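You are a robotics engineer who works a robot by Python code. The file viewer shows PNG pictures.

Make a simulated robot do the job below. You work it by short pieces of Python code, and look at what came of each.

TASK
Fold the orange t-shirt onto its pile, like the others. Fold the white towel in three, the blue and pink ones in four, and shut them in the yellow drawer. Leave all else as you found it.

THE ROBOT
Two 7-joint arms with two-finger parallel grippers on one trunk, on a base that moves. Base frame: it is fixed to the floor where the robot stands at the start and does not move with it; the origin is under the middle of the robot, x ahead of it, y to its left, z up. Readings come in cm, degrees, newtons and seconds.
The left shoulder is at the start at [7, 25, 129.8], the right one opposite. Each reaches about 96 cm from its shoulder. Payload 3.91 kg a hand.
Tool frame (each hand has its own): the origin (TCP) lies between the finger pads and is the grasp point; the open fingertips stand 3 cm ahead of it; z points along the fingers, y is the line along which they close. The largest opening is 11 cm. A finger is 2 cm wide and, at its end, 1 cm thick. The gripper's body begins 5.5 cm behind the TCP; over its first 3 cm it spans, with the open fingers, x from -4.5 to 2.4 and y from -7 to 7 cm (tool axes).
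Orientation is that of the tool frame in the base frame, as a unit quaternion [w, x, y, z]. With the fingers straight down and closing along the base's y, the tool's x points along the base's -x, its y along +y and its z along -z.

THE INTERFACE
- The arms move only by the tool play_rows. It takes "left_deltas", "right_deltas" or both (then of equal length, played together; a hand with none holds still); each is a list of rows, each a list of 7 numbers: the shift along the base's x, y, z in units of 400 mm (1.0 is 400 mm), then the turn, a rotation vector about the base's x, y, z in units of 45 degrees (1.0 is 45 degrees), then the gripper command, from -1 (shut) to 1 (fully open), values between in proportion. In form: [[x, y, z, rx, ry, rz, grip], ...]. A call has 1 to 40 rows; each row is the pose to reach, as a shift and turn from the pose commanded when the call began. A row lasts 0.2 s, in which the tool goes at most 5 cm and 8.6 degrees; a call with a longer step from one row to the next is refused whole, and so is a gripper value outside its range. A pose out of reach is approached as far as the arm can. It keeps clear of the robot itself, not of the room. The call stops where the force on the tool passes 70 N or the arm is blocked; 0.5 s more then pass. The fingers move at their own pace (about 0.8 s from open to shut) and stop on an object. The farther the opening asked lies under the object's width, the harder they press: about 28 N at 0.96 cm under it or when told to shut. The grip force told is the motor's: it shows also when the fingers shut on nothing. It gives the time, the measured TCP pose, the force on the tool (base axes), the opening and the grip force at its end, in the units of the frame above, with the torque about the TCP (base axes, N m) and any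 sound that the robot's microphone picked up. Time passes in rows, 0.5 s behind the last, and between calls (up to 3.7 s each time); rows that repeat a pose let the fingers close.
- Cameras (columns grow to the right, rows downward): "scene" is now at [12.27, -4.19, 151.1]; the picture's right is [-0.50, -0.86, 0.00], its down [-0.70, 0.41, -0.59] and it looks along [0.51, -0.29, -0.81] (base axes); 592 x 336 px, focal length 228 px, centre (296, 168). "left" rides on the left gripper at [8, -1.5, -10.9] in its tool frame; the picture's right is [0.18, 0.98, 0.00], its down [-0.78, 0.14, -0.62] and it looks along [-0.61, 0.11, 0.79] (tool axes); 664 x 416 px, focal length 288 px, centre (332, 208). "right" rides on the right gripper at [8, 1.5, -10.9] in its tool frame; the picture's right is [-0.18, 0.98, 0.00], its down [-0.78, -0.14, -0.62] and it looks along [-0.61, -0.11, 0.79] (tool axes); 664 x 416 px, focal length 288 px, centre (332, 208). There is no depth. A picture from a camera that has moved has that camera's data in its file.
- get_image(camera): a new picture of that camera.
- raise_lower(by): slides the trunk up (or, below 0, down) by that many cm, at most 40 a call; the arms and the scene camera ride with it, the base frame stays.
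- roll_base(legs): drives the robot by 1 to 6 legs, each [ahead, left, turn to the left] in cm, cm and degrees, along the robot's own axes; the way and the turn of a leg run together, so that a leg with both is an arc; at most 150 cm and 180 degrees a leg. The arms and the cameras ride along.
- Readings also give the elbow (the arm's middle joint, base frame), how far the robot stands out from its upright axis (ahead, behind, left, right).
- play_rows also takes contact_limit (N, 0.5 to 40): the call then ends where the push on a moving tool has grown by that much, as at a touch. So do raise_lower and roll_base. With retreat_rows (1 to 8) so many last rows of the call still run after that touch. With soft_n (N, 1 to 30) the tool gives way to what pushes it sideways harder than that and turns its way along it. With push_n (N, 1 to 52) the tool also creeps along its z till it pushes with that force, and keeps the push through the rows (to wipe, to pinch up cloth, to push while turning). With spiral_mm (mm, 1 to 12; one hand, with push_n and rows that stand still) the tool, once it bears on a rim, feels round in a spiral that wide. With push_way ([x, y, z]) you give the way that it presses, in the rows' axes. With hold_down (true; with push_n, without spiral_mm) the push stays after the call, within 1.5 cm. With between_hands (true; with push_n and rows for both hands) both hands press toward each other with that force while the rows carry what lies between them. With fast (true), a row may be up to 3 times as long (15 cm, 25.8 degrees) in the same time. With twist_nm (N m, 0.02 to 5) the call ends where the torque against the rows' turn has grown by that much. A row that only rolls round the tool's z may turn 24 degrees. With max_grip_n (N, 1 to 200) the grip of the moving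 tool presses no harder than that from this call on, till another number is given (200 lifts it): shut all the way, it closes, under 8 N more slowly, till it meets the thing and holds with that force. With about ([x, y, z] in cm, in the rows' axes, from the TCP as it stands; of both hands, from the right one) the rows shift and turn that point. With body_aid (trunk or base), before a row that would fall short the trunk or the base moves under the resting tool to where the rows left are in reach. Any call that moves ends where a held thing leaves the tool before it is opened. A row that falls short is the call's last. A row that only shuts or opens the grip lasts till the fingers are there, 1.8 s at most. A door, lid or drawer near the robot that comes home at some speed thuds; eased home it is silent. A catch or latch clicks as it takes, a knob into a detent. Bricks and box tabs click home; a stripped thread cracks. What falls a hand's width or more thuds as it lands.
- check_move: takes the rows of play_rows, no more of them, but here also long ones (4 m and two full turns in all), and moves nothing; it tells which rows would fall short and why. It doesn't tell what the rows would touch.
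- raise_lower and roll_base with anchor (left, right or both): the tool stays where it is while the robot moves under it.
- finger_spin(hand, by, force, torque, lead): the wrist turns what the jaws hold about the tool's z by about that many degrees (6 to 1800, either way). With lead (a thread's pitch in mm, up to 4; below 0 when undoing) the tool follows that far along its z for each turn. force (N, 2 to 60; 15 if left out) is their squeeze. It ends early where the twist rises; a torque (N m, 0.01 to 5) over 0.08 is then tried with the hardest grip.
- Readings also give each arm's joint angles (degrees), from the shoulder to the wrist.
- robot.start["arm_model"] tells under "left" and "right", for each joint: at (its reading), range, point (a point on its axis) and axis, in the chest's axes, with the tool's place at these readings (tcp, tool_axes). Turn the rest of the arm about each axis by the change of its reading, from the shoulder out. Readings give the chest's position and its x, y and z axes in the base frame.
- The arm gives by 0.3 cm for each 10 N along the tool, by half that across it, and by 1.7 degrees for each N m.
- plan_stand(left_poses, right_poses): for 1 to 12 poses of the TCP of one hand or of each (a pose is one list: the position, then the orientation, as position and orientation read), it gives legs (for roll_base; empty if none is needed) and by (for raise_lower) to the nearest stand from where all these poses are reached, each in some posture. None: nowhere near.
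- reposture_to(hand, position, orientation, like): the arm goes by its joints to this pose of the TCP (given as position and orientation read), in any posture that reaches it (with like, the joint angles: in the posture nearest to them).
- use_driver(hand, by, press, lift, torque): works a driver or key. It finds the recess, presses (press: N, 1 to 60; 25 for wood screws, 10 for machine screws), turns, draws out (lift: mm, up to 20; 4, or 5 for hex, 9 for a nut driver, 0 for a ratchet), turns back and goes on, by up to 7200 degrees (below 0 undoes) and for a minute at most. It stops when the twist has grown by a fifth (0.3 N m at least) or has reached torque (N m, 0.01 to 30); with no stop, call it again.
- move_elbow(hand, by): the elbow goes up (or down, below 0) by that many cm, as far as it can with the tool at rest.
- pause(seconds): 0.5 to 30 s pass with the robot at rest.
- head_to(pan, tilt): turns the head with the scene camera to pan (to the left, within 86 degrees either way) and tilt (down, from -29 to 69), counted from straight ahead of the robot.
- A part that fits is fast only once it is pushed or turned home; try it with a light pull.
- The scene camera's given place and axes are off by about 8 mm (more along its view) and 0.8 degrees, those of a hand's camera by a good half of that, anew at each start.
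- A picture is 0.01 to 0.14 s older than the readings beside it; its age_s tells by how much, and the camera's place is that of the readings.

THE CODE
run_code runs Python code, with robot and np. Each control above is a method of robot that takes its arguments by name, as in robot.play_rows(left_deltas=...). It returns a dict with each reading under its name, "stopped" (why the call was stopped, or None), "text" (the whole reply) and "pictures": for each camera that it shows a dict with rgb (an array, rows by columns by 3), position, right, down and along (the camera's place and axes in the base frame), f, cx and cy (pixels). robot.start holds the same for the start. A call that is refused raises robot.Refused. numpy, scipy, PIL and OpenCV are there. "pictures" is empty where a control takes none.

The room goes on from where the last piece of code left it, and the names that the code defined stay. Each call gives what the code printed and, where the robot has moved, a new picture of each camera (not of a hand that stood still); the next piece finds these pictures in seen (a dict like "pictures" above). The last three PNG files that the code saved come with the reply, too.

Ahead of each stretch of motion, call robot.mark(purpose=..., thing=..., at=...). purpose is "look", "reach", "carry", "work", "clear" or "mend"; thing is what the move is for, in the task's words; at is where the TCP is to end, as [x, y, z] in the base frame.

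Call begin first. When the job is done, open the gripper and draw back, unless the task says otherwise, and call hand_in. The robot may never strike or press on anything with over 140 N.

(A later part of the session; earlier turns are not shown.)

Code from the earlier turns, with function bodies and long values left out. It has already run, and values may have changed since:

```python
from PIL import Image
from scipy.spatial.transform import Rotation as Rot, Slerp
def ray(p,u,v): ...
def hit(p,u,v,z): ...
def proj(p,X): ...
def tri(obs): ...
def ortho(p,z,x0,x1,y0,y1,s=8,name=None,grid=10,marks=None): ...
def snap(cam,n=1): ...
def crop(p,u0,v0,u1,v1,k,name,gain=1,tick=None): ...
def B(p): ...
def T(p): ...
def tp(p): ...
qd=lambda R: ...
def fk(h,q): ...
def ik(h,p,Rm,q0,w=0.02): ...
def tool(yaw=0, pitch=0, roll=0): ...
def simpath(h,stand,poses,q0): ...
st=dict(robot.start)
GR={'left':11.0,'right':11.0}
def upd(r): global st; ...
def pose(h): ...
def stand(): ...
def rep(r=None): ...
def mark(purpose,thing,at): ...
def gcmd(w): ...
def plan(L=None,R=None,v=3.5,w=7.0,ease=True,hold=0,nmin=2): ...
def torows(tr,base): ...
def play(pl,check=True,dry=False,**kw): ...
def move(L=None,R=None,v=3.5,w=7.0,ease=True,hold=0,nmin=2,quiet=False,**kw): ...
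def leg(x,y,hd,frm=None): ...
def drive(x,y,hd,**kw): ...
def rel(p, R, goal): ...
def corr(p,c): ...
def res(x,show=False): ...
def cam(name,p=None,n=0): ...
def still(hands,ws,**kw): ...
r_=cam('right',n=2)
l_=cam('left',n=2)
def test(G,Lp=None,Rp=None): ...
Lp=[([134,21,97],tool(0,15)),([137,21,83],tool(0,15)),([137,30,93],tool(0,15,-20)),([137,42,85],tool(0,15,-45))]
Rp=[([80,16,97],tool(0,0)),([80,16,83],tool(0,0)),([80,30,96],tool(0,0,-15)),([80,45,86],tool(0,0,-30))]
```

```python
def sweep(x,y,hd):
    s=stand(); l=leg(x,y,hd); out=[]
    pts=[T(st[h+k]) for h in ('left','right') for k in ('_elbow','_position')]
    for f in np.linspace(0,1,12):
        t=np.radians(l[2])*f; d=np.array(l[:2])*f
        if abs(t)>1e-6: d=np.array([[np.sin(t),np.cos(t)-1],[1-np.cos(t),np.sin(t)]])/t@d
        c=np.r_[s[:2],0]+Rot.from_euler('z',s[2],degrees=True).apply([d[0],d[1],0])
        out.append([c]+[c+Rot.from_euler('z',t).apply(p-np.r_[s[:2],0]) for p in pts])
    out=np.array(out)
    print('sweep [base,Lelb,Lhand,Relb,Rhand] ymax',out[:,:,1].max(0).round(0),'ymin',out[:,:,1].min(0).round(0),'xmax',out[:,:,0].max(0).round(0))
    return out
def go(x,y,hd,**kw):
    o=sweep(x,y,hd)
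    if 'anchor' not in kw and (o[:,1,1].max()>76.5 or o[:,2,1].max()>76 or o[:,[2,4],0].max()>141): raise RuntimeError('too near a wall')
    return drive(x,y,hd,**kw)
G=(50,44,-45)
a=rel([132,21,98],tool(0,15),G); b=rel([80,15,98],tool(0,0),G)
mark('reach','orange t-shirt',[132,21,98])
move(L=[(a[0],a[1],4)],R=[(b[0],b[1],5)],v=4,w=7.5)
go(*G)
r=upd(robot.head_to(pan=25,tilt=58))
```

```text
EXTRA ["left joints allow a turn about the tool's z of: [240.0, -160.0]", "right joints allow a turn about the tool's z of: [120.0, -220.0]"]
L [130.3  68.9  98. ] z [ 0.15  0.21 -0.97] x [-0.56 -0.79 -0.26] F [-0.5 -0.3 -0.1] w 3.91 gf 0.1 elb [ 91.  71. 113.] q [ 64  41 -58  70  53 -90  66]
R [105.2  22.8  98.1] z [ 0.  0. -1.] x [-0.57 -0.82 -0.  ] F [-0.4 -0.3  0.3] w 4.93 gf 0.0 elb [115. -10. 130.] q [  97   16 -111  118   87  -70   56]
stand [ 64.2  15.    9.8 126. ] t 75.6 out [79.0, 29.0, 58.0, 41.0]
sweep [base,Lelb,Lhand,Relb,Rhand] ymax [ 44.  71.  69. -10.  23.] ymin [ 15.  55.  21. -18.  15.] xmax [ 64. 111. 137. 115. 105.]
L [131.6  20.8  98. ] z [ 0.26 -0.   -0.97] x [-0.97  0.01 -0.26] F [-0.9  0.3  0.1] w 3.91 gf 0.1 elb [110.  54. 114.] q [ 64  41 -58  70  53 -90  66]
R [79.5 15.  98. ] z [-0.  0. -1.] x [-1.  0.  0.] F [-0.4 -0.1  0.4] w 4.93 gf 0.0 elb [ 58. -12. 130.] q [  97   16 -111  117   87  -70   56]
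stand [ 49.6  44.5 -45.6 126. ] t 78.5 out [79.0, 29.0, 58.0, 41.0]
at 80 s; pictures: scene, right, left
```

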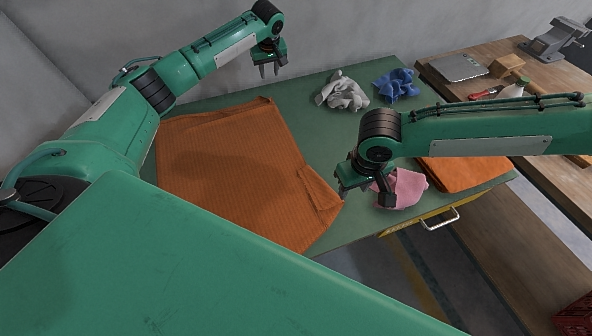

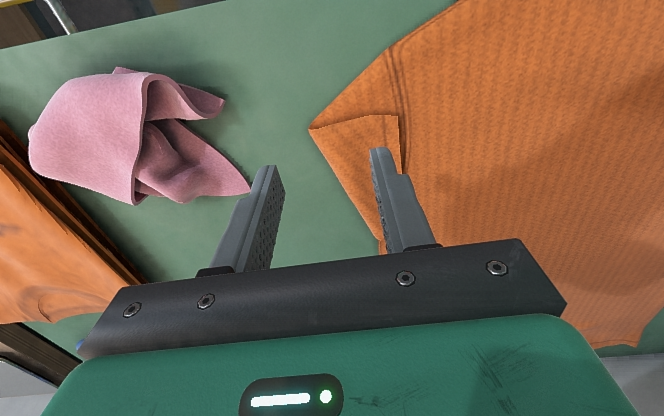

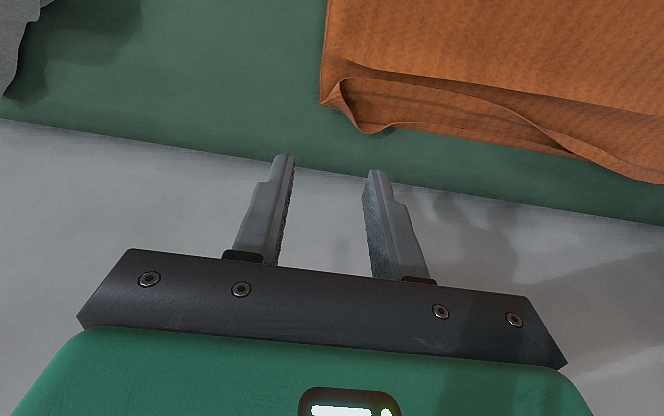

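```python
s=cam('scene',n=3); r_=cam('right',n=2); l_=cam('left',n=2)
ortho(s,80.3,60,150,-10,85,10,'a.png'); ortho(r_,80.4,66,106,2,50,22,'b.png',grid=5); ortho(l_,80.4,124,146,10,50,25,'c.png',grid=5)
```

```text
at 80 s; pictures: a.png, b.png, c.png
```

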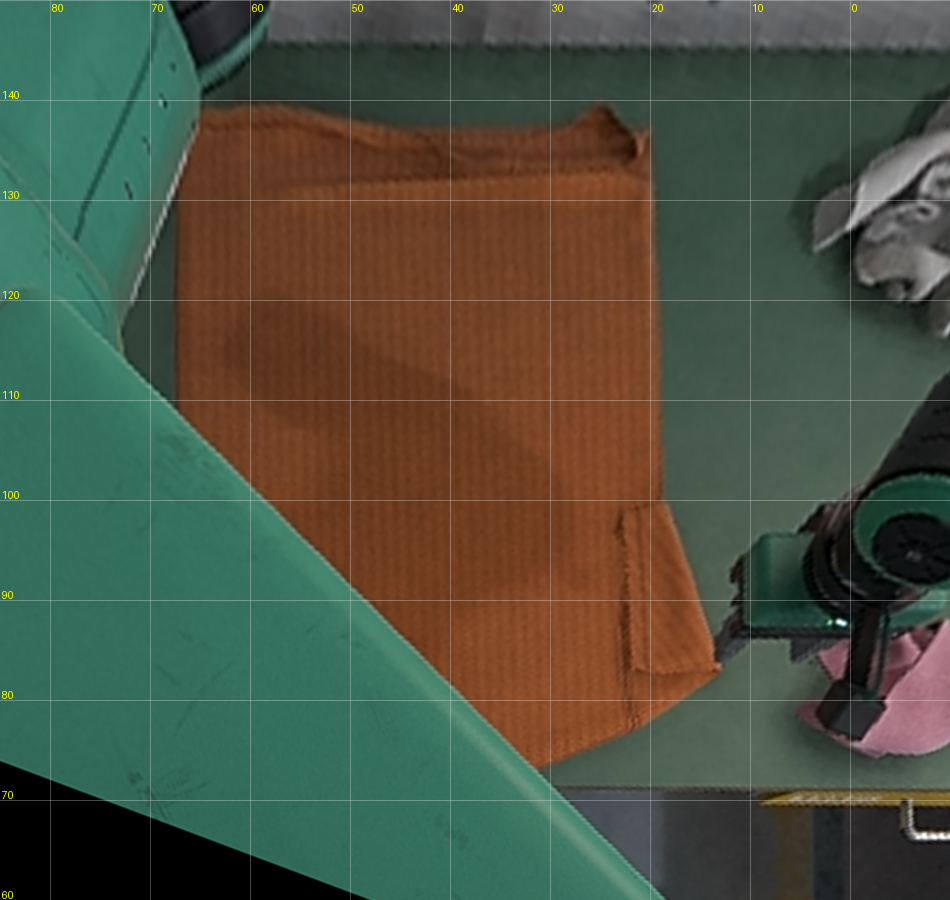

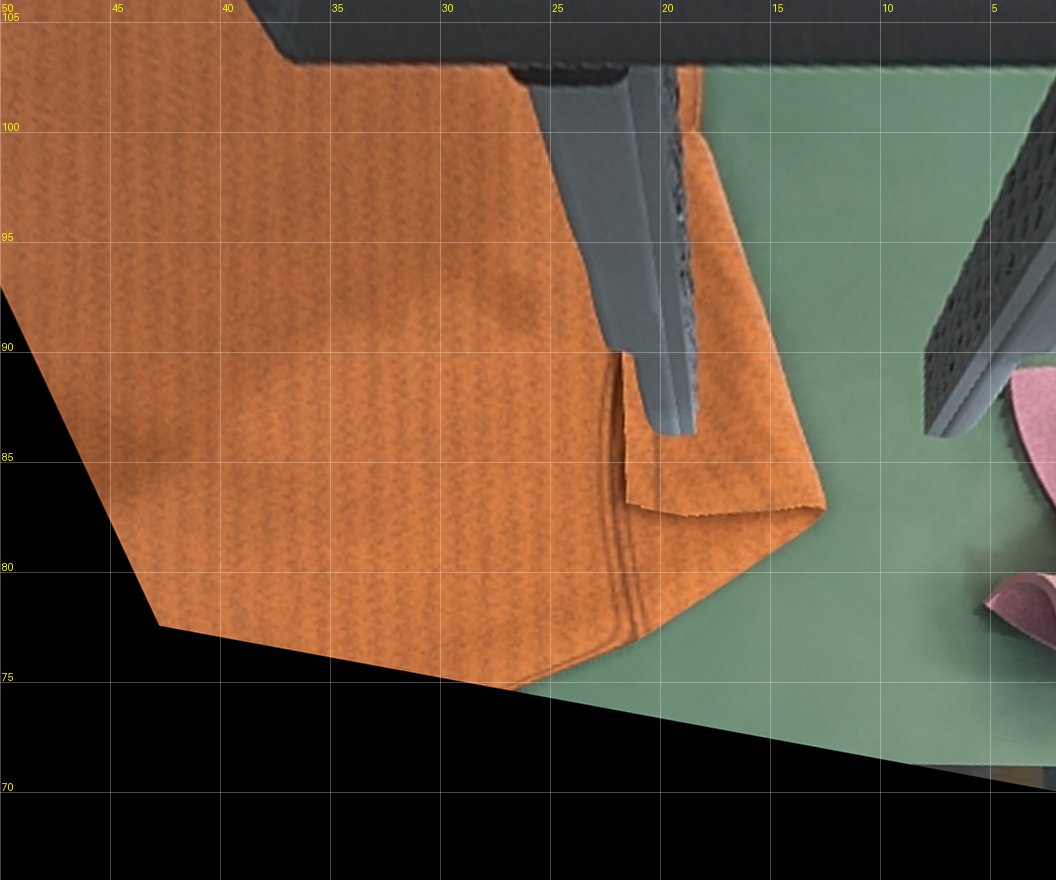

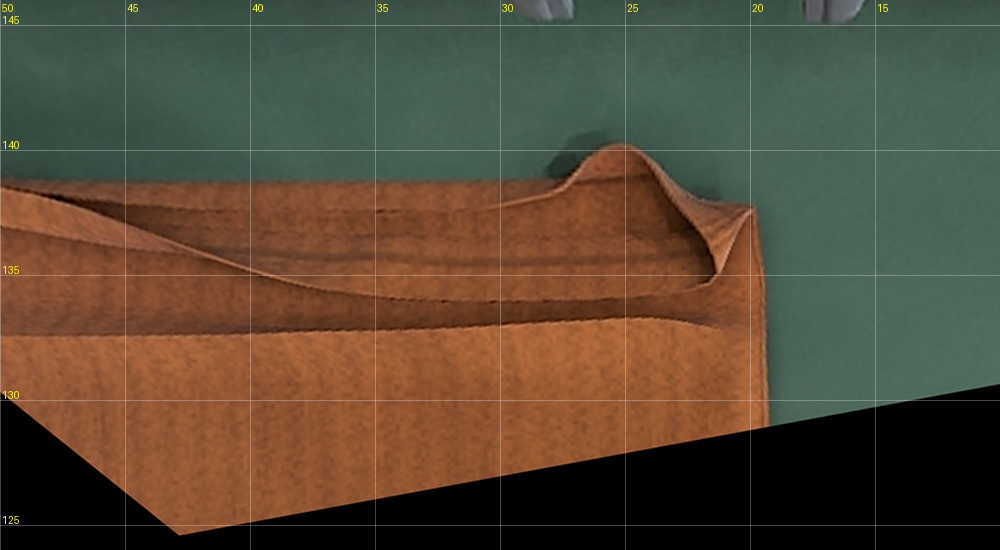

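```python
def tcp(tip,R_): return np.array(tip,float)-3*R_.apply([0,0,1])
def W(tip,R_,g=None): return (tcp(tip,R_),R_,g)
def tip(h):
    p,R_=pose(h); return p+3*R_.apply([0,0,1])
RLf=tool(0,15,3); RRn=tool(0,0,5)
mark('reach','orange t-shirt',[137.5,21,83.3])
move(L=[W([129.5,21.2,86],RLf,3.5),W([131,21.2,81.3],RLf),W([135,21.2,81.1],RLf),W([138.2,21.2,81.0],RLf)],
     R=[W([83,15,90],RRn,4.5),W([85,14.95,84],RRn),W([85,14.95,82],RRn),W([85,14.95,81.2],RRn)],v=2.2)
r=still(['left','right'],[None]*7,push_n=6); rep(r); print(tip('left'),tip('right'))
```

```text
EXTRA ["left joints allow a turn about the tool's z of: [230.0, -120.0]", "right joints allow a turn about the tool's z of: [130.0, -210.0]"]
L [137.4  21.   83.9] z [ 0.26  0.05 -0.96] x [-0.97  0.   -0.26] F [-0.7 -0.3 -0.1] w 3.6 gf 0.1 elb [108.  47. 110.] q [ 62  30 -60  39  49 -73  54]
R [85.  14.7 84.2] z [-0.    0.09 -1.  ] x [-1. -0. -0.] F [-0.6 -0.2  0.5] w 4.62 gf 0.1 elb [ 61. -10. 120.] q [  83   10 -117   98   81  -60   46]
stand [ 49.6  44.5 -45.5 126. ] t 82.8 out [83.0, 29.0, 51.0, 37.0]
EXTRA ['left_mean force: [-1.18, 1.17, 2.48]', 'right_mean force: [-0.6, -0.18, 0.91]', "left joints allow a turn about the tool's z of: [220.0, -120.0]", "right joints allow a turn about the tool's z of: [130.0, -210.0]"]
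L [137.6  21.1  83.1] z [ 0.26  0.05 -0.96] x [-0.97  0.   -0.26] F [-2.1  2.   5.4] w 3.6 gf 0.1 elb [107.  46. 110.] q [ 62  28 -60  36  49 -71  53]
R [85.  14.8 83. ] z [ 0.    0.08 -1.  ] x [-1. -0. -0.] F [-0.8 -1.   6.5] w 4.32 gf 0.4 elb [ 61. -10. 119.] q [  81   10 -117   97   80  -60   46]
stand [ 49.6  44.5 -45.5 126. ] t 84.4 out [83.0, 29.0, 50.0, 37.0]
[138.38419086  21.2221013   80.16542518] [84.96368102 15.0856109  80.06067515]
at 84 s; pictures: scene, right, left
```

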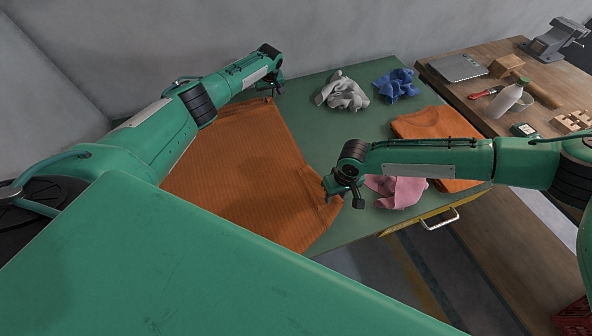

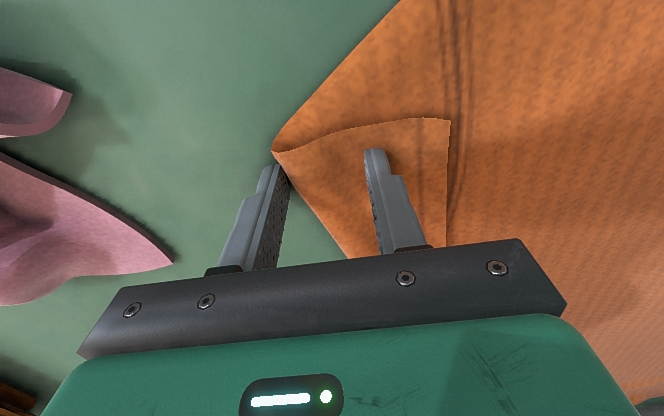

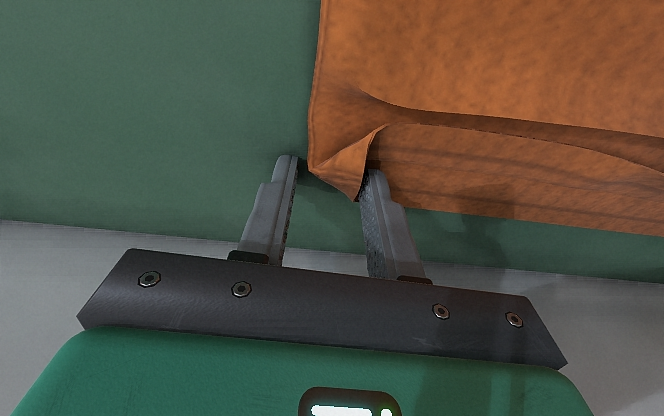

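```python
def pinch(dirs,F=7,n=10,show=True):
    # dirs: hand -> table direction in which the hand shifts while shutting (toward the finger that stays put), or None
    d={}
    for h,v in dirs.items():
        w0=st[h+'_grip_width']; rows=[]
        for i in range(1,n+1):
            w=w0*(1-i/n); sh=np.zeros(3) if v is None else np.array(v,float)*(w0-max(w,0.6))/2
            if v is None: sh=np.array([0,0,-0.001*i])
            rows.append([float(x) for x in B(sh)/40]+[0,0,0,gcmd(w)])
        rows+=[rows[-1]]*3; d[h+'_deltas']=rows; GR[h]=0
    r=upd(robot.play_rows(**d,push_n=F))
    if show: rep(r)
    return r
move(L=[W([138.3,21.3,80.9],RLf,3.6),W([137,21.3,80.9],RLf),W([137,21.3,80.4],RLf)],v=0.8,ease=False,quiet=True)
still(['left','right'],[None]*4,push_n=7)
mark('work','orange t-shirt',[136.3,22.6,83.1])
pinch({'left':[0,1,0],'right':[0,1,0]}); print(tip('left'),tip('right'))
```

```text
EXTRA ['left_mean force: [-0.72, -1.46, 6.89]', 'right_mean force: [-0.49, -1.51, 7.08]', "left joints allow a turn about the tool's z of: [230.0, -120.0]", "right joints allow a turn about the tool's z of: [130.0, -220.0]"]
L [136.3  22.6  83.2] z [ 0.26  0.05 -0.96] x [-0.97  0.   -0.26] F [-0.3 -1.7  6.7] w 0.37 gf 10.7 elb [108.  50. 109.] q [ 59  33 -59  45  49 -74  56]
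R [85.  16.7 83.1] z [ 0.    0.09 -1.  ] x [-1.  0. -0.] F [-0.3 -1.6  6.7] w 0.71 gf 6.4 elb [ 62.  -9. 119.] q [  81    8 -117   98   79  -60   48]
stand [ 49.6  44.5 -45.5 126. ] t 94.2 out [81.0, 29.0, 53.0, 36.0]
[137.12026661  22.7465788   80.28575067] [85.01781029 16.93913993 80.11175634]
at 94 s; pictures: scene, right, left
```

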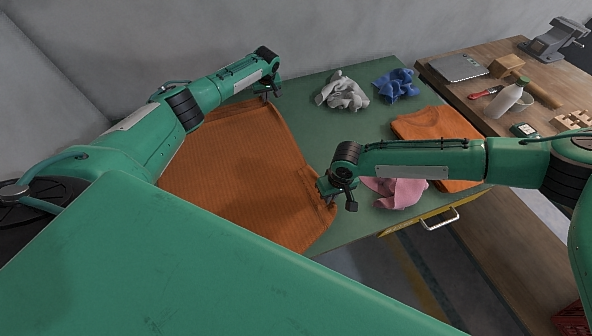

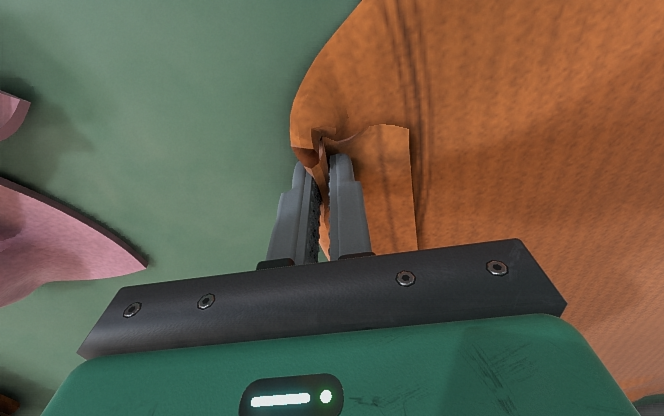

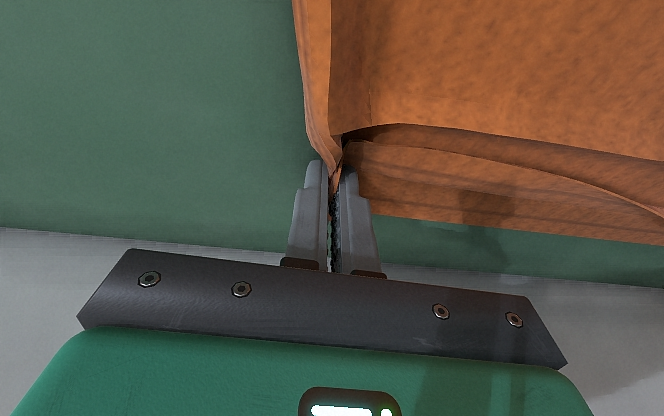

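```python
mark('work','orange t-shirt',[136,38,84])
Lp=[W([137.2,24.8,84.5],tool(0,15,0)),W([137.3,29.9,86.2],tool(0,15,-15)),W([137.3,33.8,84.3],tool(0,15,-32)),W([137.3,35.8,82.2],tool(0,15,-42))]
for rr,pp in ((-25,10),(-18,10),(-10,10),(0,10),(0,0)):
    Rp=[W([84.8,21,87],tool(0,0,3)),W([84.7,29.9,90.3],tool(0,pp*.3,rr*.3)),W([84.7,37.5,86.6],tool(0,pp*.7,rr*.7)),W([84.7,41.3,82.4],tool(0,pp,rr))]
    try:
        move(L=Lp,R=Rp,v=1.8); break
    except RuntimeError: pass
s=cam('scene',n=3); ortho(s,80.5,60,150,-10,85,10,'a.png')
```

```text
CHECK 21 rows: right hand would fall short: row 17, 18, 19, 20, 21 (row 17: the arm would meet the robot's body; short by 0.9 cm and 1.0 degrees; no clear posture reaches the last pose from here; it does with the base 0.0 cm ahead and 10.0 to the left; it does with the tool turned by [29.0, -6.0, 5.0] degrees about the base axes; with body_aid the robot looks for a place from which the rows are in reach)
CHECK 21 rows: right hand would fall short: row 18, 19, 20, 21 (row 18: the arm would meet the robot's body; short by 0.3 cm and 0.0 degrees; no clear posture reaches the last pose from here; it does with the base 0.0 cm ahead and 10.0 to the left; it does with the tool turned by [15.0, -3.0, 3.0] degrees about the base axes; with body_aid the robot looks for a place from which the rows are in reach)
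EXTRA ["left joints allow a turn about the tool's z of: [180.0, -160.0]", "right joints allow a turn about the tool's z of: [90.0, -10.0]"]
L [136.7  38.   83.8] z [ 0.2  -0.67 -0.72] x [-0.97 -0.   -0.26] F [-1.7  0.8  1. ] w 0.37 gf 10.6 elb [104.  72. 107.] q [ 27  58 -33  66  99 -43  16]
R [84.1 42.  85.2] z [ 0.17 -0.17 -0.97] x [-0.99 -0.   -0.17] F [-0.3 -0.1  0.3] w 0.41 gf 28.1 elb [ 71.  10. 109.] q [  64  -21 -111   96   53  -91   80]
stand [ 49.6  44.5 -45.5 126. ] t 98.6 out [69.0, 29.0, 70.0, 32.0]
at 99 s; pictures: scene, right, left, a.png
```

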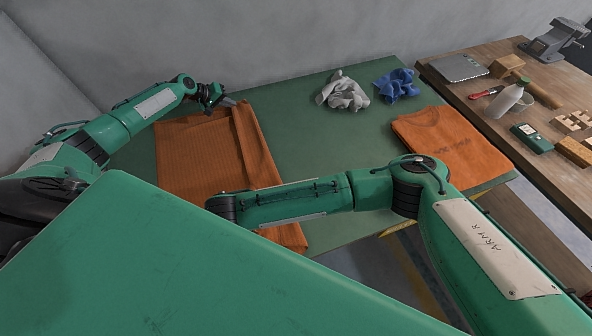

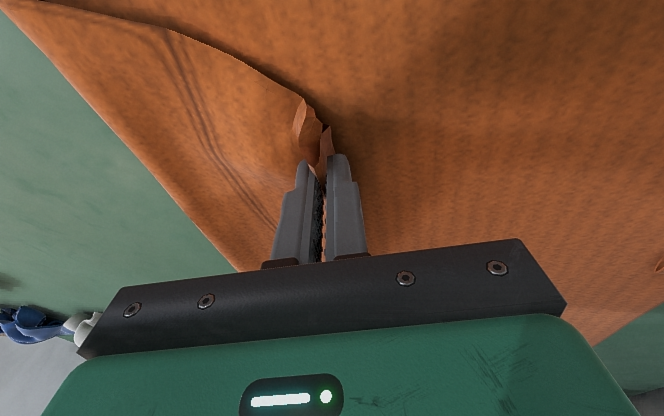

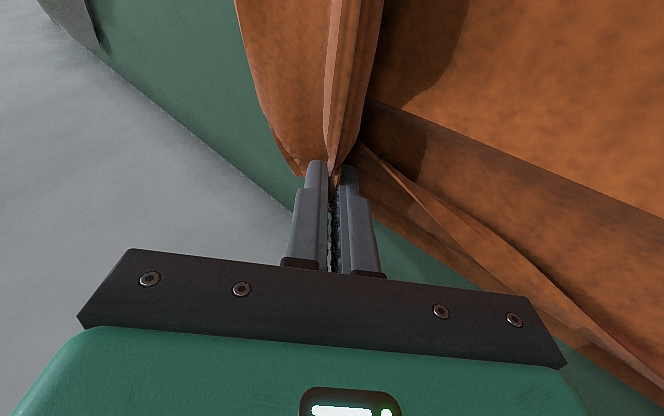

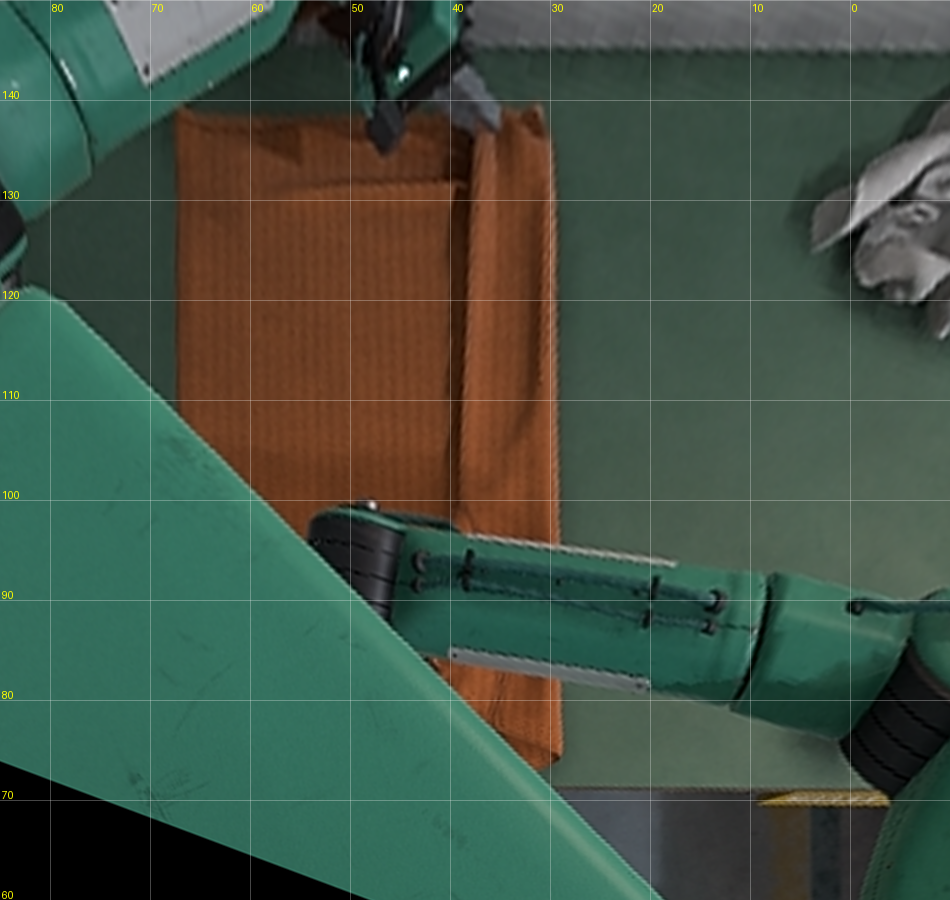

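```python
mark('clear','orange t-shirt',[134,36,96])
move(L=[W([137.3,37,82.3],tool(0,15,-42),2.5),W([137.3,39,85],tool(0,15,-38),4),W([134,37,94],tool(0,15,-10),4)],
     R=[W([84.7,42,82.6],tool(0,10,-8),3),W([85,42.3,85.5],tool(0,10,-3),4.5),W([88,32,95],tool(0,5,0),4.5)],v=2.5)
s=cam('scene',n=3); ortho(s,80.5,60,150,-10,85,10,'a.png')
```

```text
EXTRA ["left joints allow a turn about the tool's z of: [230.0, -170.0]", "right joints allow a turn about the tool's z of: [120.0, -240.0]"]
L [133.2  37.5  96.9] z [ 0.25 -0.17 -0.95] x [-0.97  0.   -0.26] F [-1.4  0.3  0.3] w 3.94 gf 0.0 elb [108.  72. 114.] q [ 46  64 -45  86  64 -77  59]
R [87.8 32.  97.9] z [ 0.08 -0.   -1.  ] x [-1.    0.01 -0.08] F [-0.5 -0.2  0.5] w 4.52 gf 0.0 elb [ 68.  -1. 115.] q [ 73  -7 -91 104  69 -93  65]
stand [ 49.6  44.5 -45.5 126. ] t 101.5 out [68.0, 29.0, 68.0, 31.0]
at 101 s; pictures: scene, right, left, a.png
```

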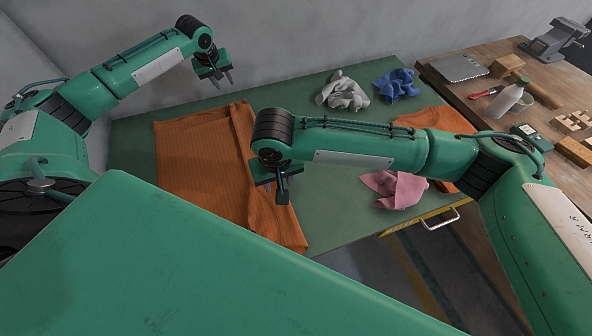

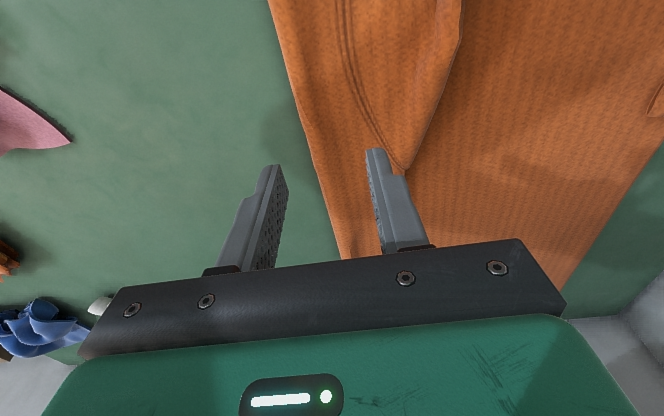

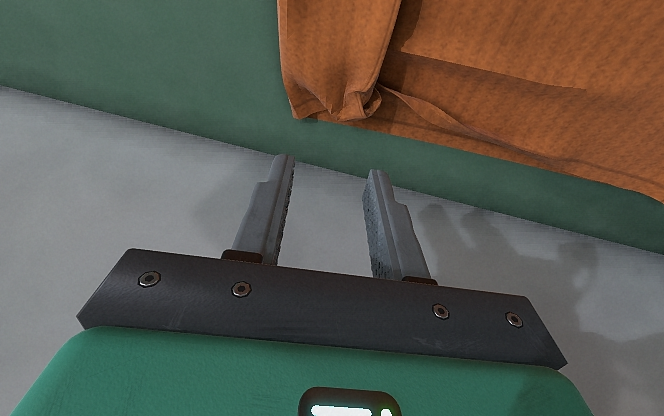

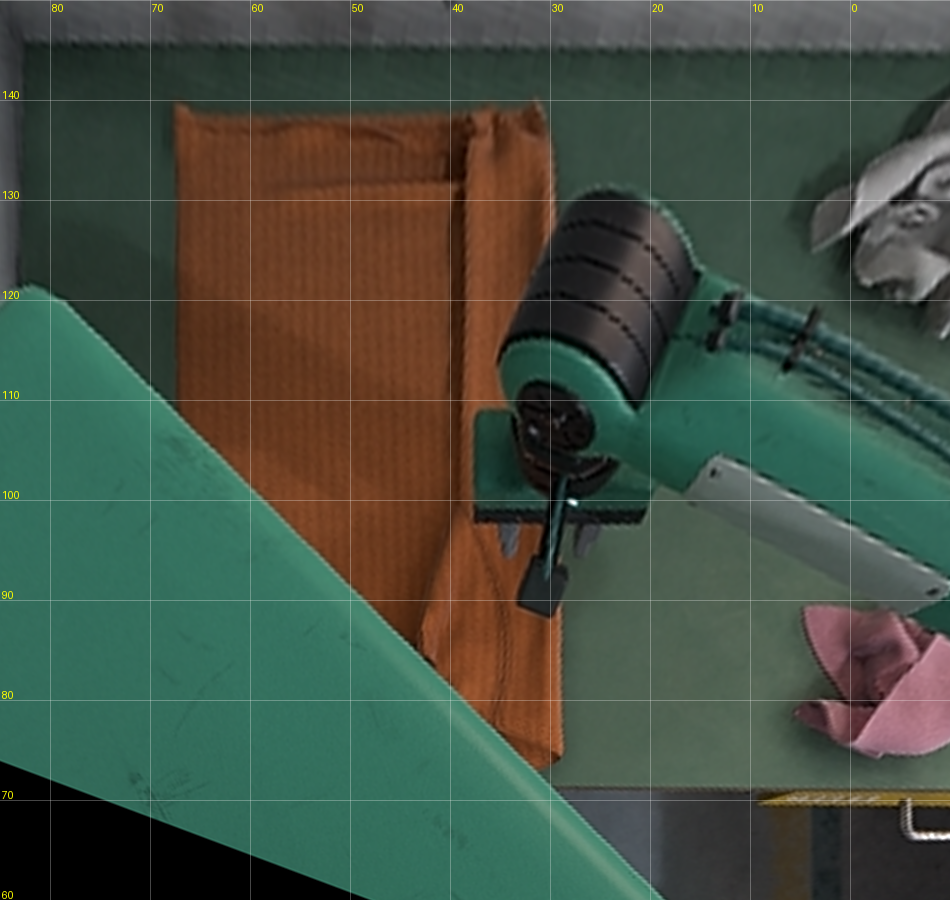

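```python
Rp=[([132,64,97],tool(0,18)),W([137.5,66,80.2],tool(0,18,-3)),W([137.5,57,86],tool(0,18,15)),W([137.5,50.5,82],tool(0,18,42))]
Lp=[([80,64,97],tool(0,0)),W([83.5,70,80.2],tool(0,0,-5)),W([83.5,57,90],tool(0,3,5)),W([83.5,45,82.5],tool(0,8,15))]
for G in [(58,23,60,126),(57,22,55,126),(56,23,55,126),(55,22,50,126),(58,21,60,126)]:
    print(G,test(G,Lp,Rp)[:250])
    print('  ',[round(np.linalg.norm(p-19*R_.apply([0,0,1])-(np.array([G[0],G[1],G[3]])+Rot.from_euler('z',G[2],degrees=True).apply([6.6,-25.2,0]))),1) for p,R_ in [e[:2] for e in Rp]])
```

```text
Traceback (most recent call last):
  File "code35", line 5, in <module>
    print(G,test(G,Lp,Rp)[:250])
            ~~~~^^^^^^^^^
  File "code27", line 7, in test
    for p,R_ in x:
        ^^^^
ValueError: too many values to unpack (expected 2)
at 101 s; pictures: none, as the robot has not moved
```

```python
Rp=[e[:2] for e in Rp]; Lp=[e[:2] for e in Lp]
for G in [(58,23,60,126),(57,22,55,126),(56,23,55,126),(55,22,50,126),(58,21,60,126)]:
    print(G,test(G,Lp,Rp)[:250])
    print('  ',[round(np.linalg.norm(p-19*R_.apply([0,0,1])-(np.array([G[0],G[1],G[3]])+Rot.from_euler('z',G[2],degrees=True).apply([6.6,-25.2,0]))),1) for p,R_ in Rp])
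```

```text
(58, 23, 60, 126) every row is in reach
   [np.float64(65.3), np.float64(74.1), np.float64(62.6), np.float64(60.2)]
(57, 22, 55, 126) every row is in reach
   [np.float64(68.7), np.float64(77.4), np.float64(65.7), np.float64(62.7)]
(56, 23, 55, 126) every row is in reach
   [np.float64(68.6), np.float64(77.3), np.float64(65.9), np.float64(63.2)]
(55, 22, 50, 126) right hand would fall short: row 2 (row 2: the arm is stretched; short by 4.2 cm and 1.0 degrees; another posture of the arm reaches the last pose; with body_aid the robot looks for a place from which the rows are in reach)
   [np.float64(72.2), np.float64(80.7), np.float64(69.1), np.float64(65.8)]
(58, 21, 60, 126) every row is in reach
   [np.float64(66.8), np.float64(75.5), np.float64(63.7), np.float64(60.9)]
at 101 s; pictures: scene
```

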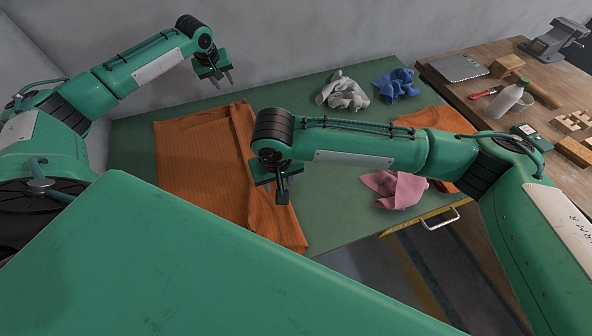

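```python
G=(58.5,22,60)
a=rel([80,63,98],tool(0,0),G); b=rel([128,62,98],tool(0,18),G)
mark('reach','orange t-shirt',[80,63,98])
move(L=[(a[0],a[1],4.5)],R=[(b[0],b[1],3.5)],v=4.2,w=7.8)
o=sweep(*G); print(o[:,1].round(0))
```

```text
EXTRA ["left joints allow a turn about the tool's z of: [200.0, -150.0]", "right joints allow a turn about the tool's z of: [80.0, -270.0]"]
L [83.5 12.8 98. ] z [-0.  0. -1.] x [ 0.26  0.96 -0.  ] F [ 0.1  0.  -0.1] w 4.56 gf 0.2 elb [106.  42. 111.] q [  66   22  -78  113   70 -100   26]
R [ 69.7 -33.1  98. ] z [-0.08 -0.3  -0.95] x [ 0.25  0.92 -0.31] F [-0.  -0.3  0.3] w 3.6 gf 0.1 elb [ 35. -18. 119.] q [ 74  49 -80  84  62 -88  95]
stand [ 49.6  44.5 -45.5 126. ] t 106.4 out [74.0, 29.0, 45.0, 62.0]
sweep [base,Lelb,Lhand,Relb,Rhand] ymax [45. 80. 63. 25. 62.] ymin [ 22.  42.  13. -24. -33.] xmax [ 58. 106.  94. 122. 133.]
[[106.  42. 111.]
 [105.  49. 111.]
 [102.  56. 111.]
 [ 98.  62. 111.]
 [ 94.  68. 111.]
 [ 88.  72. 111.]
 [ 82.  76. 111.]
 [ 75.  79. 111.]
 [ 68.  80. 111.]
 [ 60.  80. 111.]
 [ 53.  79. 111.]
 [ 46.  77. 111.]]
at 106 s; pictures: scene, right, left
```

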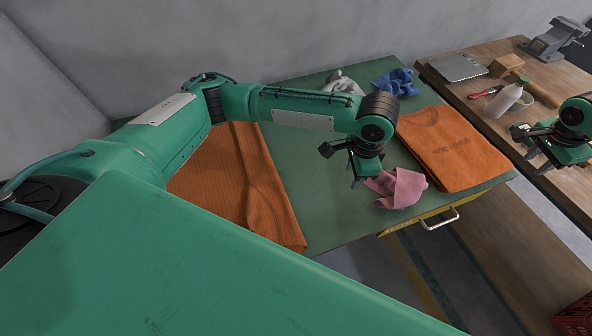

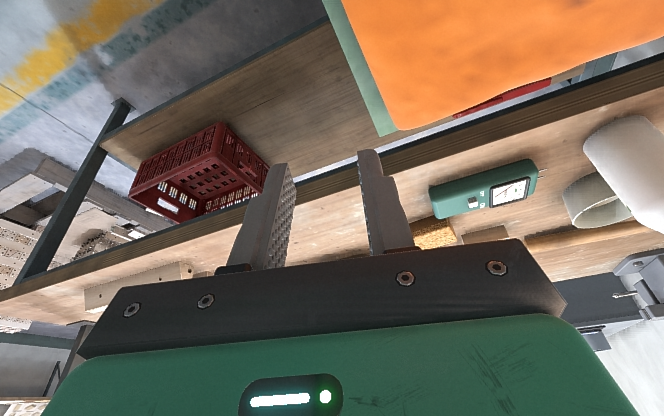

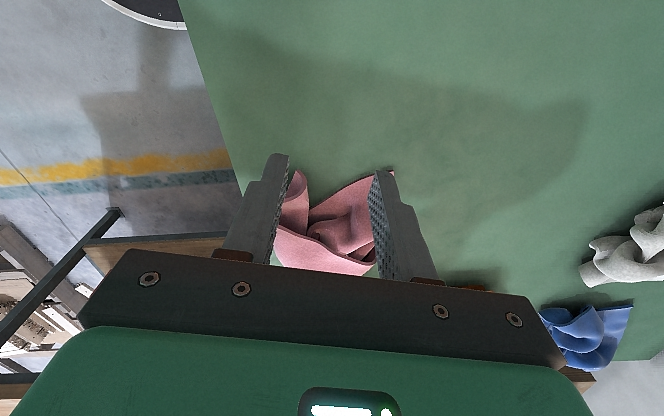

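```python
G=(60.5,17,66); M=(55,19,10)
s_=stand()
l1_=leg(*M); l2_=leg(*G,frm=np.array(M))
o=sweep(*M)
mark('reach','orange t-shirt',[78,60,98])
if o[:,1,1].max()<76:
    r=upd(robot.roll_base(legs=[l1_,l2_])); rep(r)
    r=upd(robot.head_to(pan=-30,tilt=56))
```

```text
sweep [base,Lelb,Lhand,Relb,Rhand] ymax [ 45.  64.  29. -18.  -8.] ymin [ 19.  42.  13. -32. -33.] xmax [ 55. 106. 100.  98. 130.]
L [78.2 58.8 98. ] z [ 0. -0. -1.] x [-1.   -0.08 -0.  ] F [ 0.2 -0.4  0. ] w 4.56 gf 0.0 elb [ 43.  70. 111.] q [  66   22  -78  113   70 -100   26]
R [126.1  61.5  97.9] z [ 0.31  0.02 -0.95] x [-0.95 -0.08 -0.31] F [-0.1 -0.6  0.2] w 3.6 gf 0.1 elb [124.  24. 119.] q [ 74  49 -81  84  62 -88  95]
stand [ 60.5  16.2  64.9 126. ] t 111.8 out [74.0, 29.0, 45.0, 62.0]
at 113 s; pictures: scene, right, left
```

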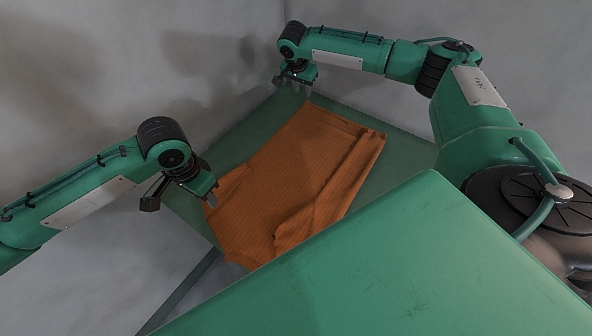

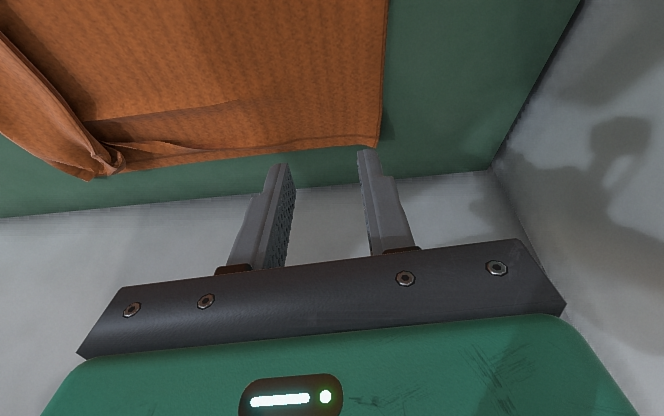

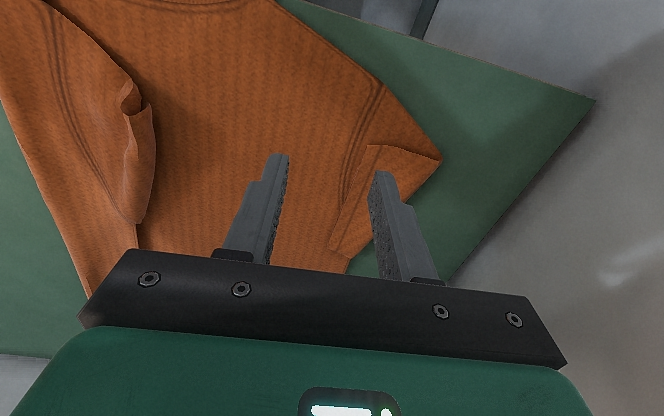

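```python
s=cam('scene',n=3); r_=cam('right',n=2); l_=cam('left',n=2)
ortho(s,80.3,60,150,10,90,10,'a.png'); ortho(l_,80.3,66,106,24,84,20,'b.png',grid=5); ortho(r_,80.2,118,146,26,76,22,'c.png',grid=5)
print(hit(r_,377,147,80.1),hit(l_,443,161,80.3))
```

```text
[140.40186071  67.06303494  80.1       ] [81.79709334 72.14199572 80.3       ]
at 113 s; pictures: a.png, b.png, c.png
```

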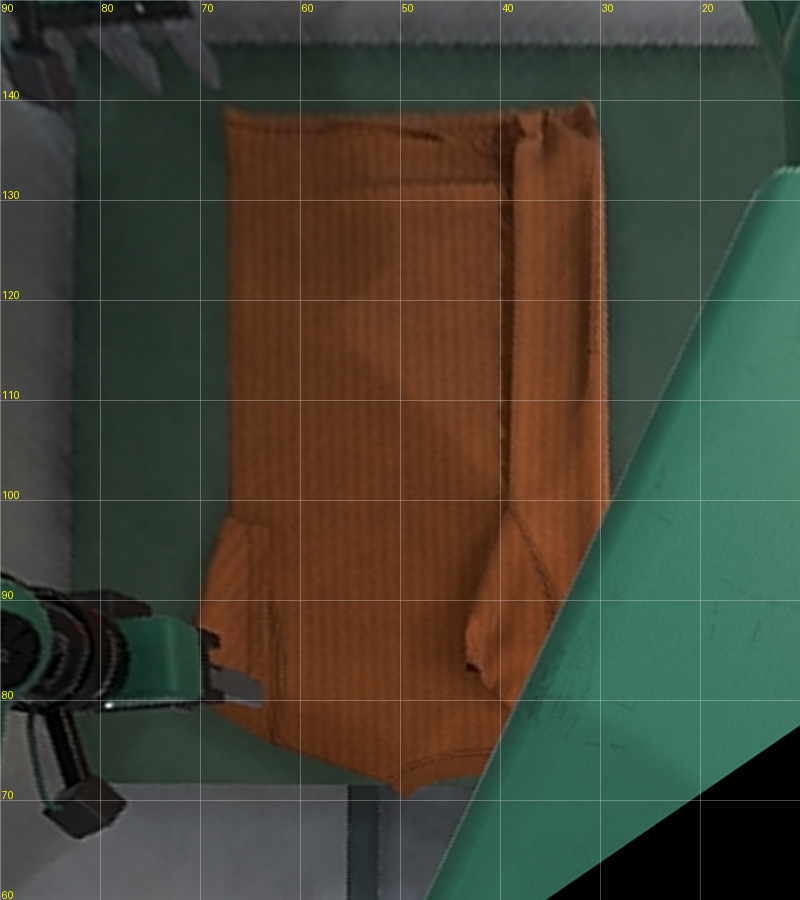

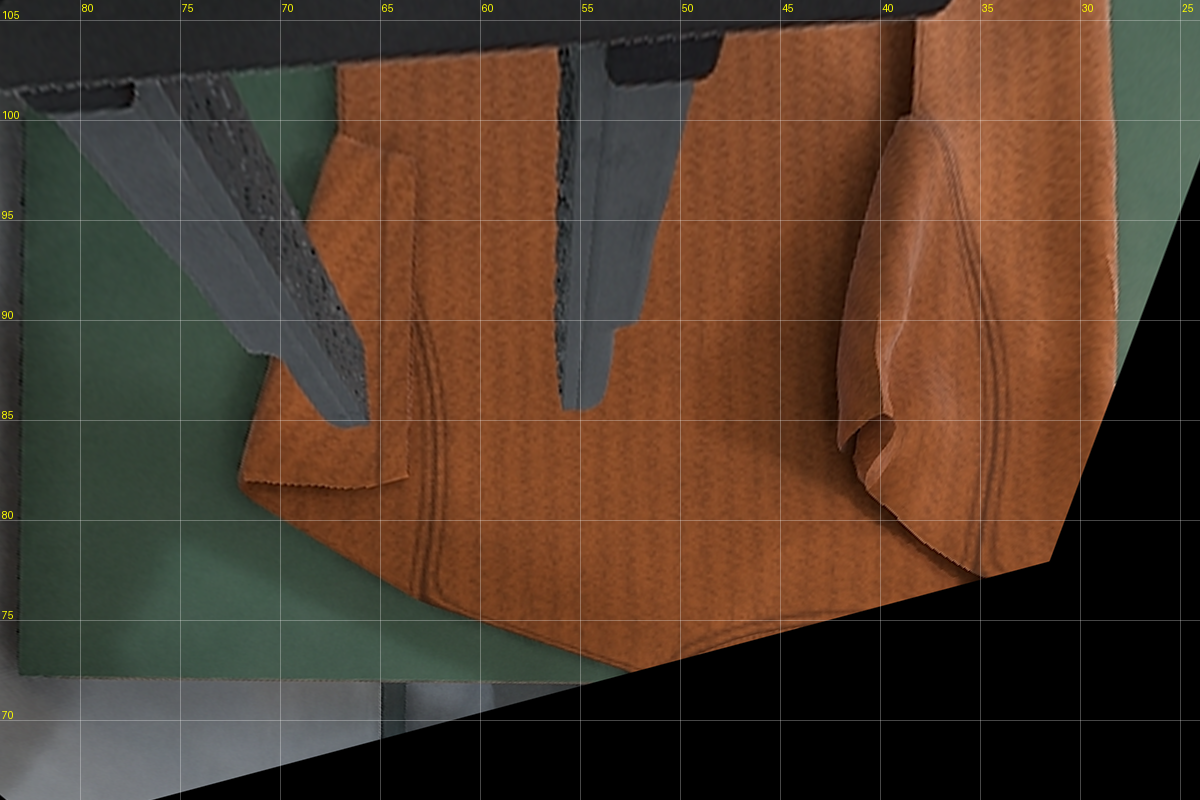

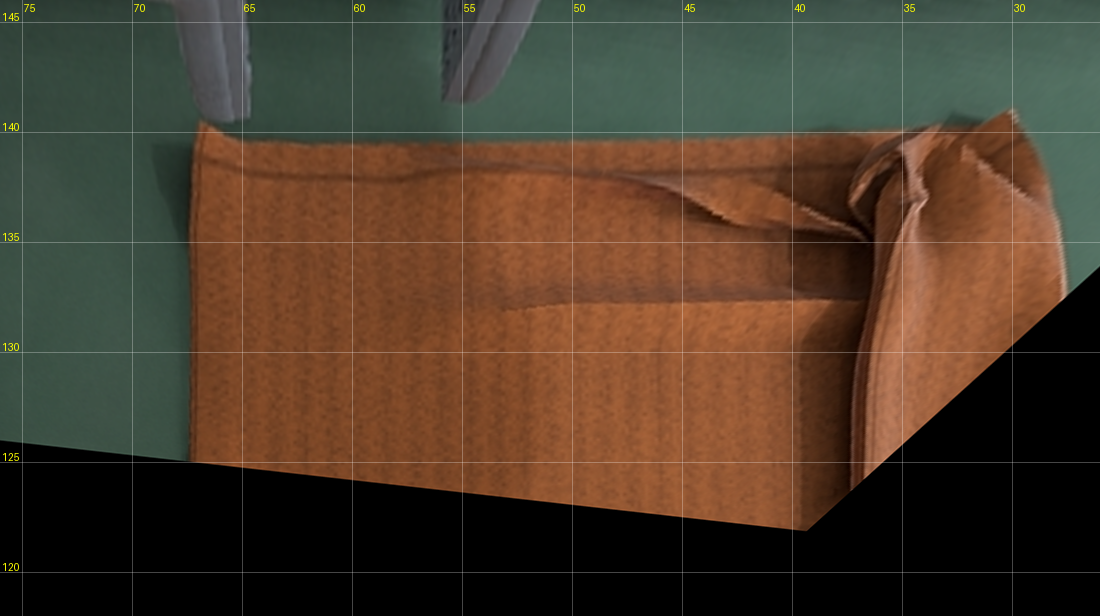

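```python
RLn=tool(0,0,-5); RRf=tool(0,18,-3)
mark('reach','orange t-shirt',[84,69.9,83.1])
move(L=[W([83.5,69,87],RLn,4.3),W([84,69.75,81.0],RLn)],R=[W([136,65.5,86],RRf,3.5),W([137.6,65.95,80.9],RRf)],v=2.6)
r=still(['left','right'],[None]*6,push_n=7); rep(r); print(tip('left'),tip('right'))
A_=cam('left',n=1); B_=cam('right',n=1)
Image.fromarray(np.hstack([A_['rgb'],B_['rgb']])).save('a.png')
mark('work','orange t-shirt',[84,68,83.1])
pinch({'left':[0,-1,0],'right':[0,-1,0]}); print(tip('left'),tip('right'))
```

```text
EXTRA ["left joints allow a turn about the tool's z of: [170.0, -210.0]", "right joints allow a turn about the tool's z of: [100.0, -250.0]"]
L [83.9 70.  84. ] z [ 0.   -0.09 -1.  ] x [-1. -0. -0.] F [0.2 0.  0.2] w 4.25 gf 0.0 elb [ 47.  68. 107.] q [ 61  16 -81  80  67 -85  -3]
R [136.7  66.3  83.8] z [ 0.31 -0.05 -0.95] x [-0.95 -0.   -0.31] F [ 0.4 -0.2  0.5] w 3.6 gf 0.0 elb [117.  34. 113.] q [ 68  30 -79  36  60 -71  76]
stand [ 60.5  16.2  64.8 126.1] t 116.5 out [83.0, 29.0, 42.0, 51.0]
EXTRA ['left_mean force: [0.12, 0.55, 2.96]', 'right_mean force: [-0.34, -0.03, 2.58]', "left joints allow a turn about the tool's z of: [170.0, -210.0]", "right joints allow a turn about the tool's z of: [100.0, -240.0]"]
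L [84.  69.9 83.2] z [ 0.   -0.08 -1.  ] x [-1. -0. -0.] F [0.2 0.9 7.6] w 4.25 gf 0.0 elb [ 47.  68. 107.] q [ 60  16 -82  79  66 -84  -3]
R [136.9  66.2  83. ] z [ 0.31 -0.05 -0.95] x [-0.95 -0.   -0.31] F [-1.7  0.2  7.1] w 3.6 gf 0.1 elb [116.  35. 113.] q [ 67  29 -79  33  60 -70  75]
stand [ 60.5  16.2  64.8 126.1] t 117.9 out [83.0, 29.0, 41.0, 51.0]
[84.0038884  69.64819119 80.18060331] [137.86808998  66.05159648  80.1817714 ]
EXTRA ['left_mean force: [0.69, 0.52, 6.74]', 'right_mean force: [-0.02, 0.41, 7.28]', "left joints allow a turn about the tool's z of: [170.0, -200.0]", "right joints allow a turn about the tool's z of: [100.0, -250.0]"]
L [84.  68.1 83.2] z [ 0.01 -0.09 -1.  ] x [-1.   -0.   -0.01] F [0.6 1.1 6.4] w 0.75 gf 5.4 elb [ 47.  68. 106.] q [ 59  16 -82  81  66 -85  -1]
R [137.   64.8  83.1] z [ 0.31 -0.05 -0.95] x [-0.95 -0.   -0.31] F [-0.1  0.1  7.2] w 0.31 gf 11.0 elb [117.  33. 112.] q [ 66  32 -79  38  60 -71  77]
stand [ 60.5  16.2  64.8 126.1] t 125.5 out [82.0, 29.0, 41.0, 52.0]
[84.0129404  67.79520538 80.1916149 ] [137.95581306  64.61882706  80.2123025 ]
at 126 s; pictures: scene, right, left, a.png
```

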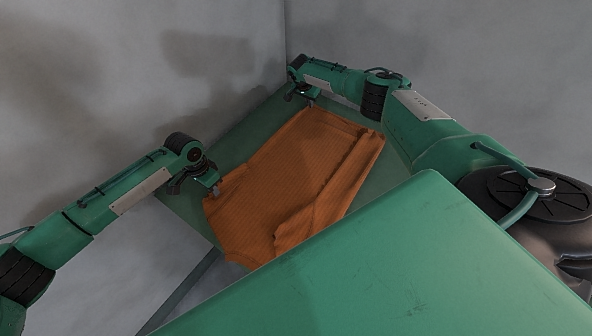

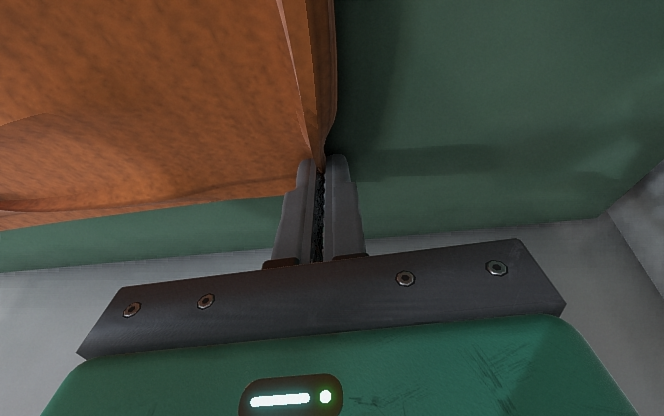

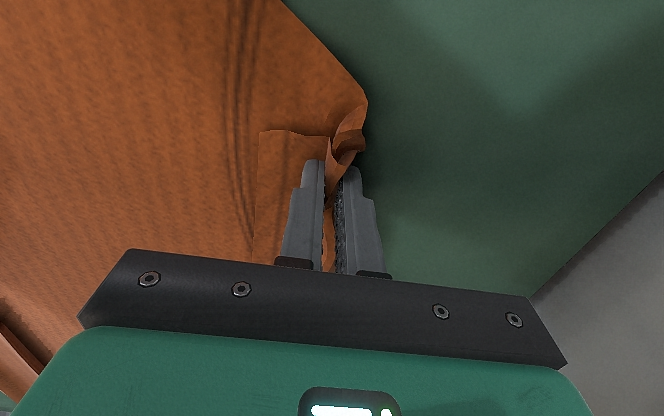

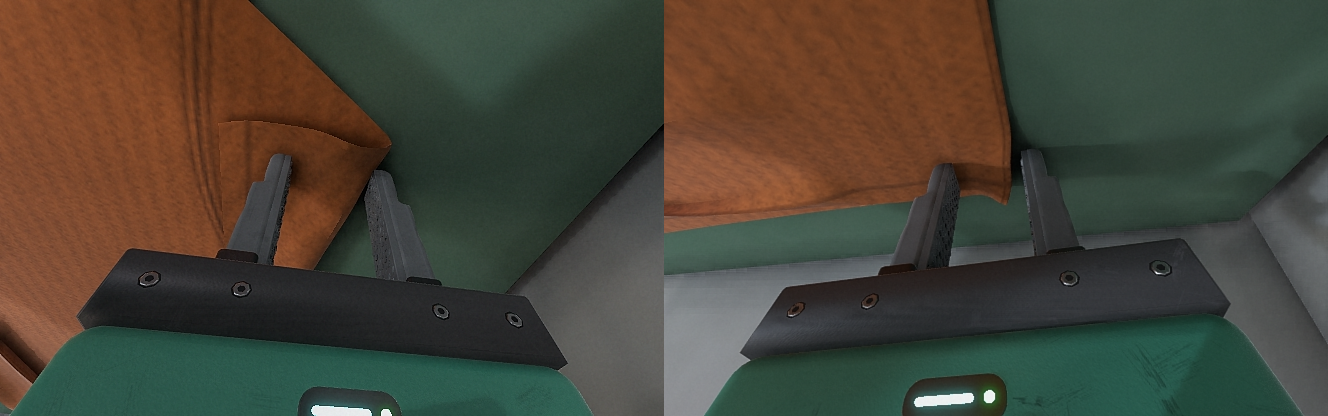

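```python
mark('work','orange t-shirt',[84,42,86])
Rp=[W([138,62.2,84.8],tool(0,18,0)),W([138,56.5,86.6],tool(0,18,15)),W([138,51.5,84.4],tool(0,18,35)),W([138,48.9,82.0],tool(0,18,48))]
for rr,pp in ((35,8),(28,8),(20,8),(10,8),(0,0)):
    Lp=[W([83.8,63.6,86.7],tool(0,0,-3)),W([83.7,55.5,89.8],tool(0,pp*.3,rr*.3)),W([83.7,47.5,87],tool(0,pp*.7,rr*.7)),W([83.7,43.8,83.6],tool(0,pp,rr))]
    try:
        move(L=Lp,R=Rp,v=1.8); break
    except RuntimeError: pass
s=cam('scene',n=3); ortho(s,80.5,60,150,10,90,10,'a.png')
```

```text
EXTRA ["left joints allow a turn about the tool's z of: [250.0, -120.0]", "right joints allow a turn about the tool's z of: [110.0, -360.0]"]
L [83.3 42.1 85.7] z [ 0.11  0.57 -0.81] x [-0.99  0.   -0.13] F [ 0.8 -1.6  0.1] w 0.68 gf 3.9 elb [ 62.  62. 108.] q [  64   -8 -115  110   35 -108   62]
R [137.4  46.5  83.4] z [ 0.21  0.74 -0.64] x [-0.95  0.   -0.31] F [ 0.3 -0.7  0.5] w 0.31 gf 10.5 elb [124.   3. 117.] q [ 39  75 -74  85  62  -6  84]
stand [ 60.5  16.2  64.8 126. ] t 130.6 out [63.0, 29.0, 31.0, 70.0]
at 131 s; pictures: scene, right, left, a.png
```

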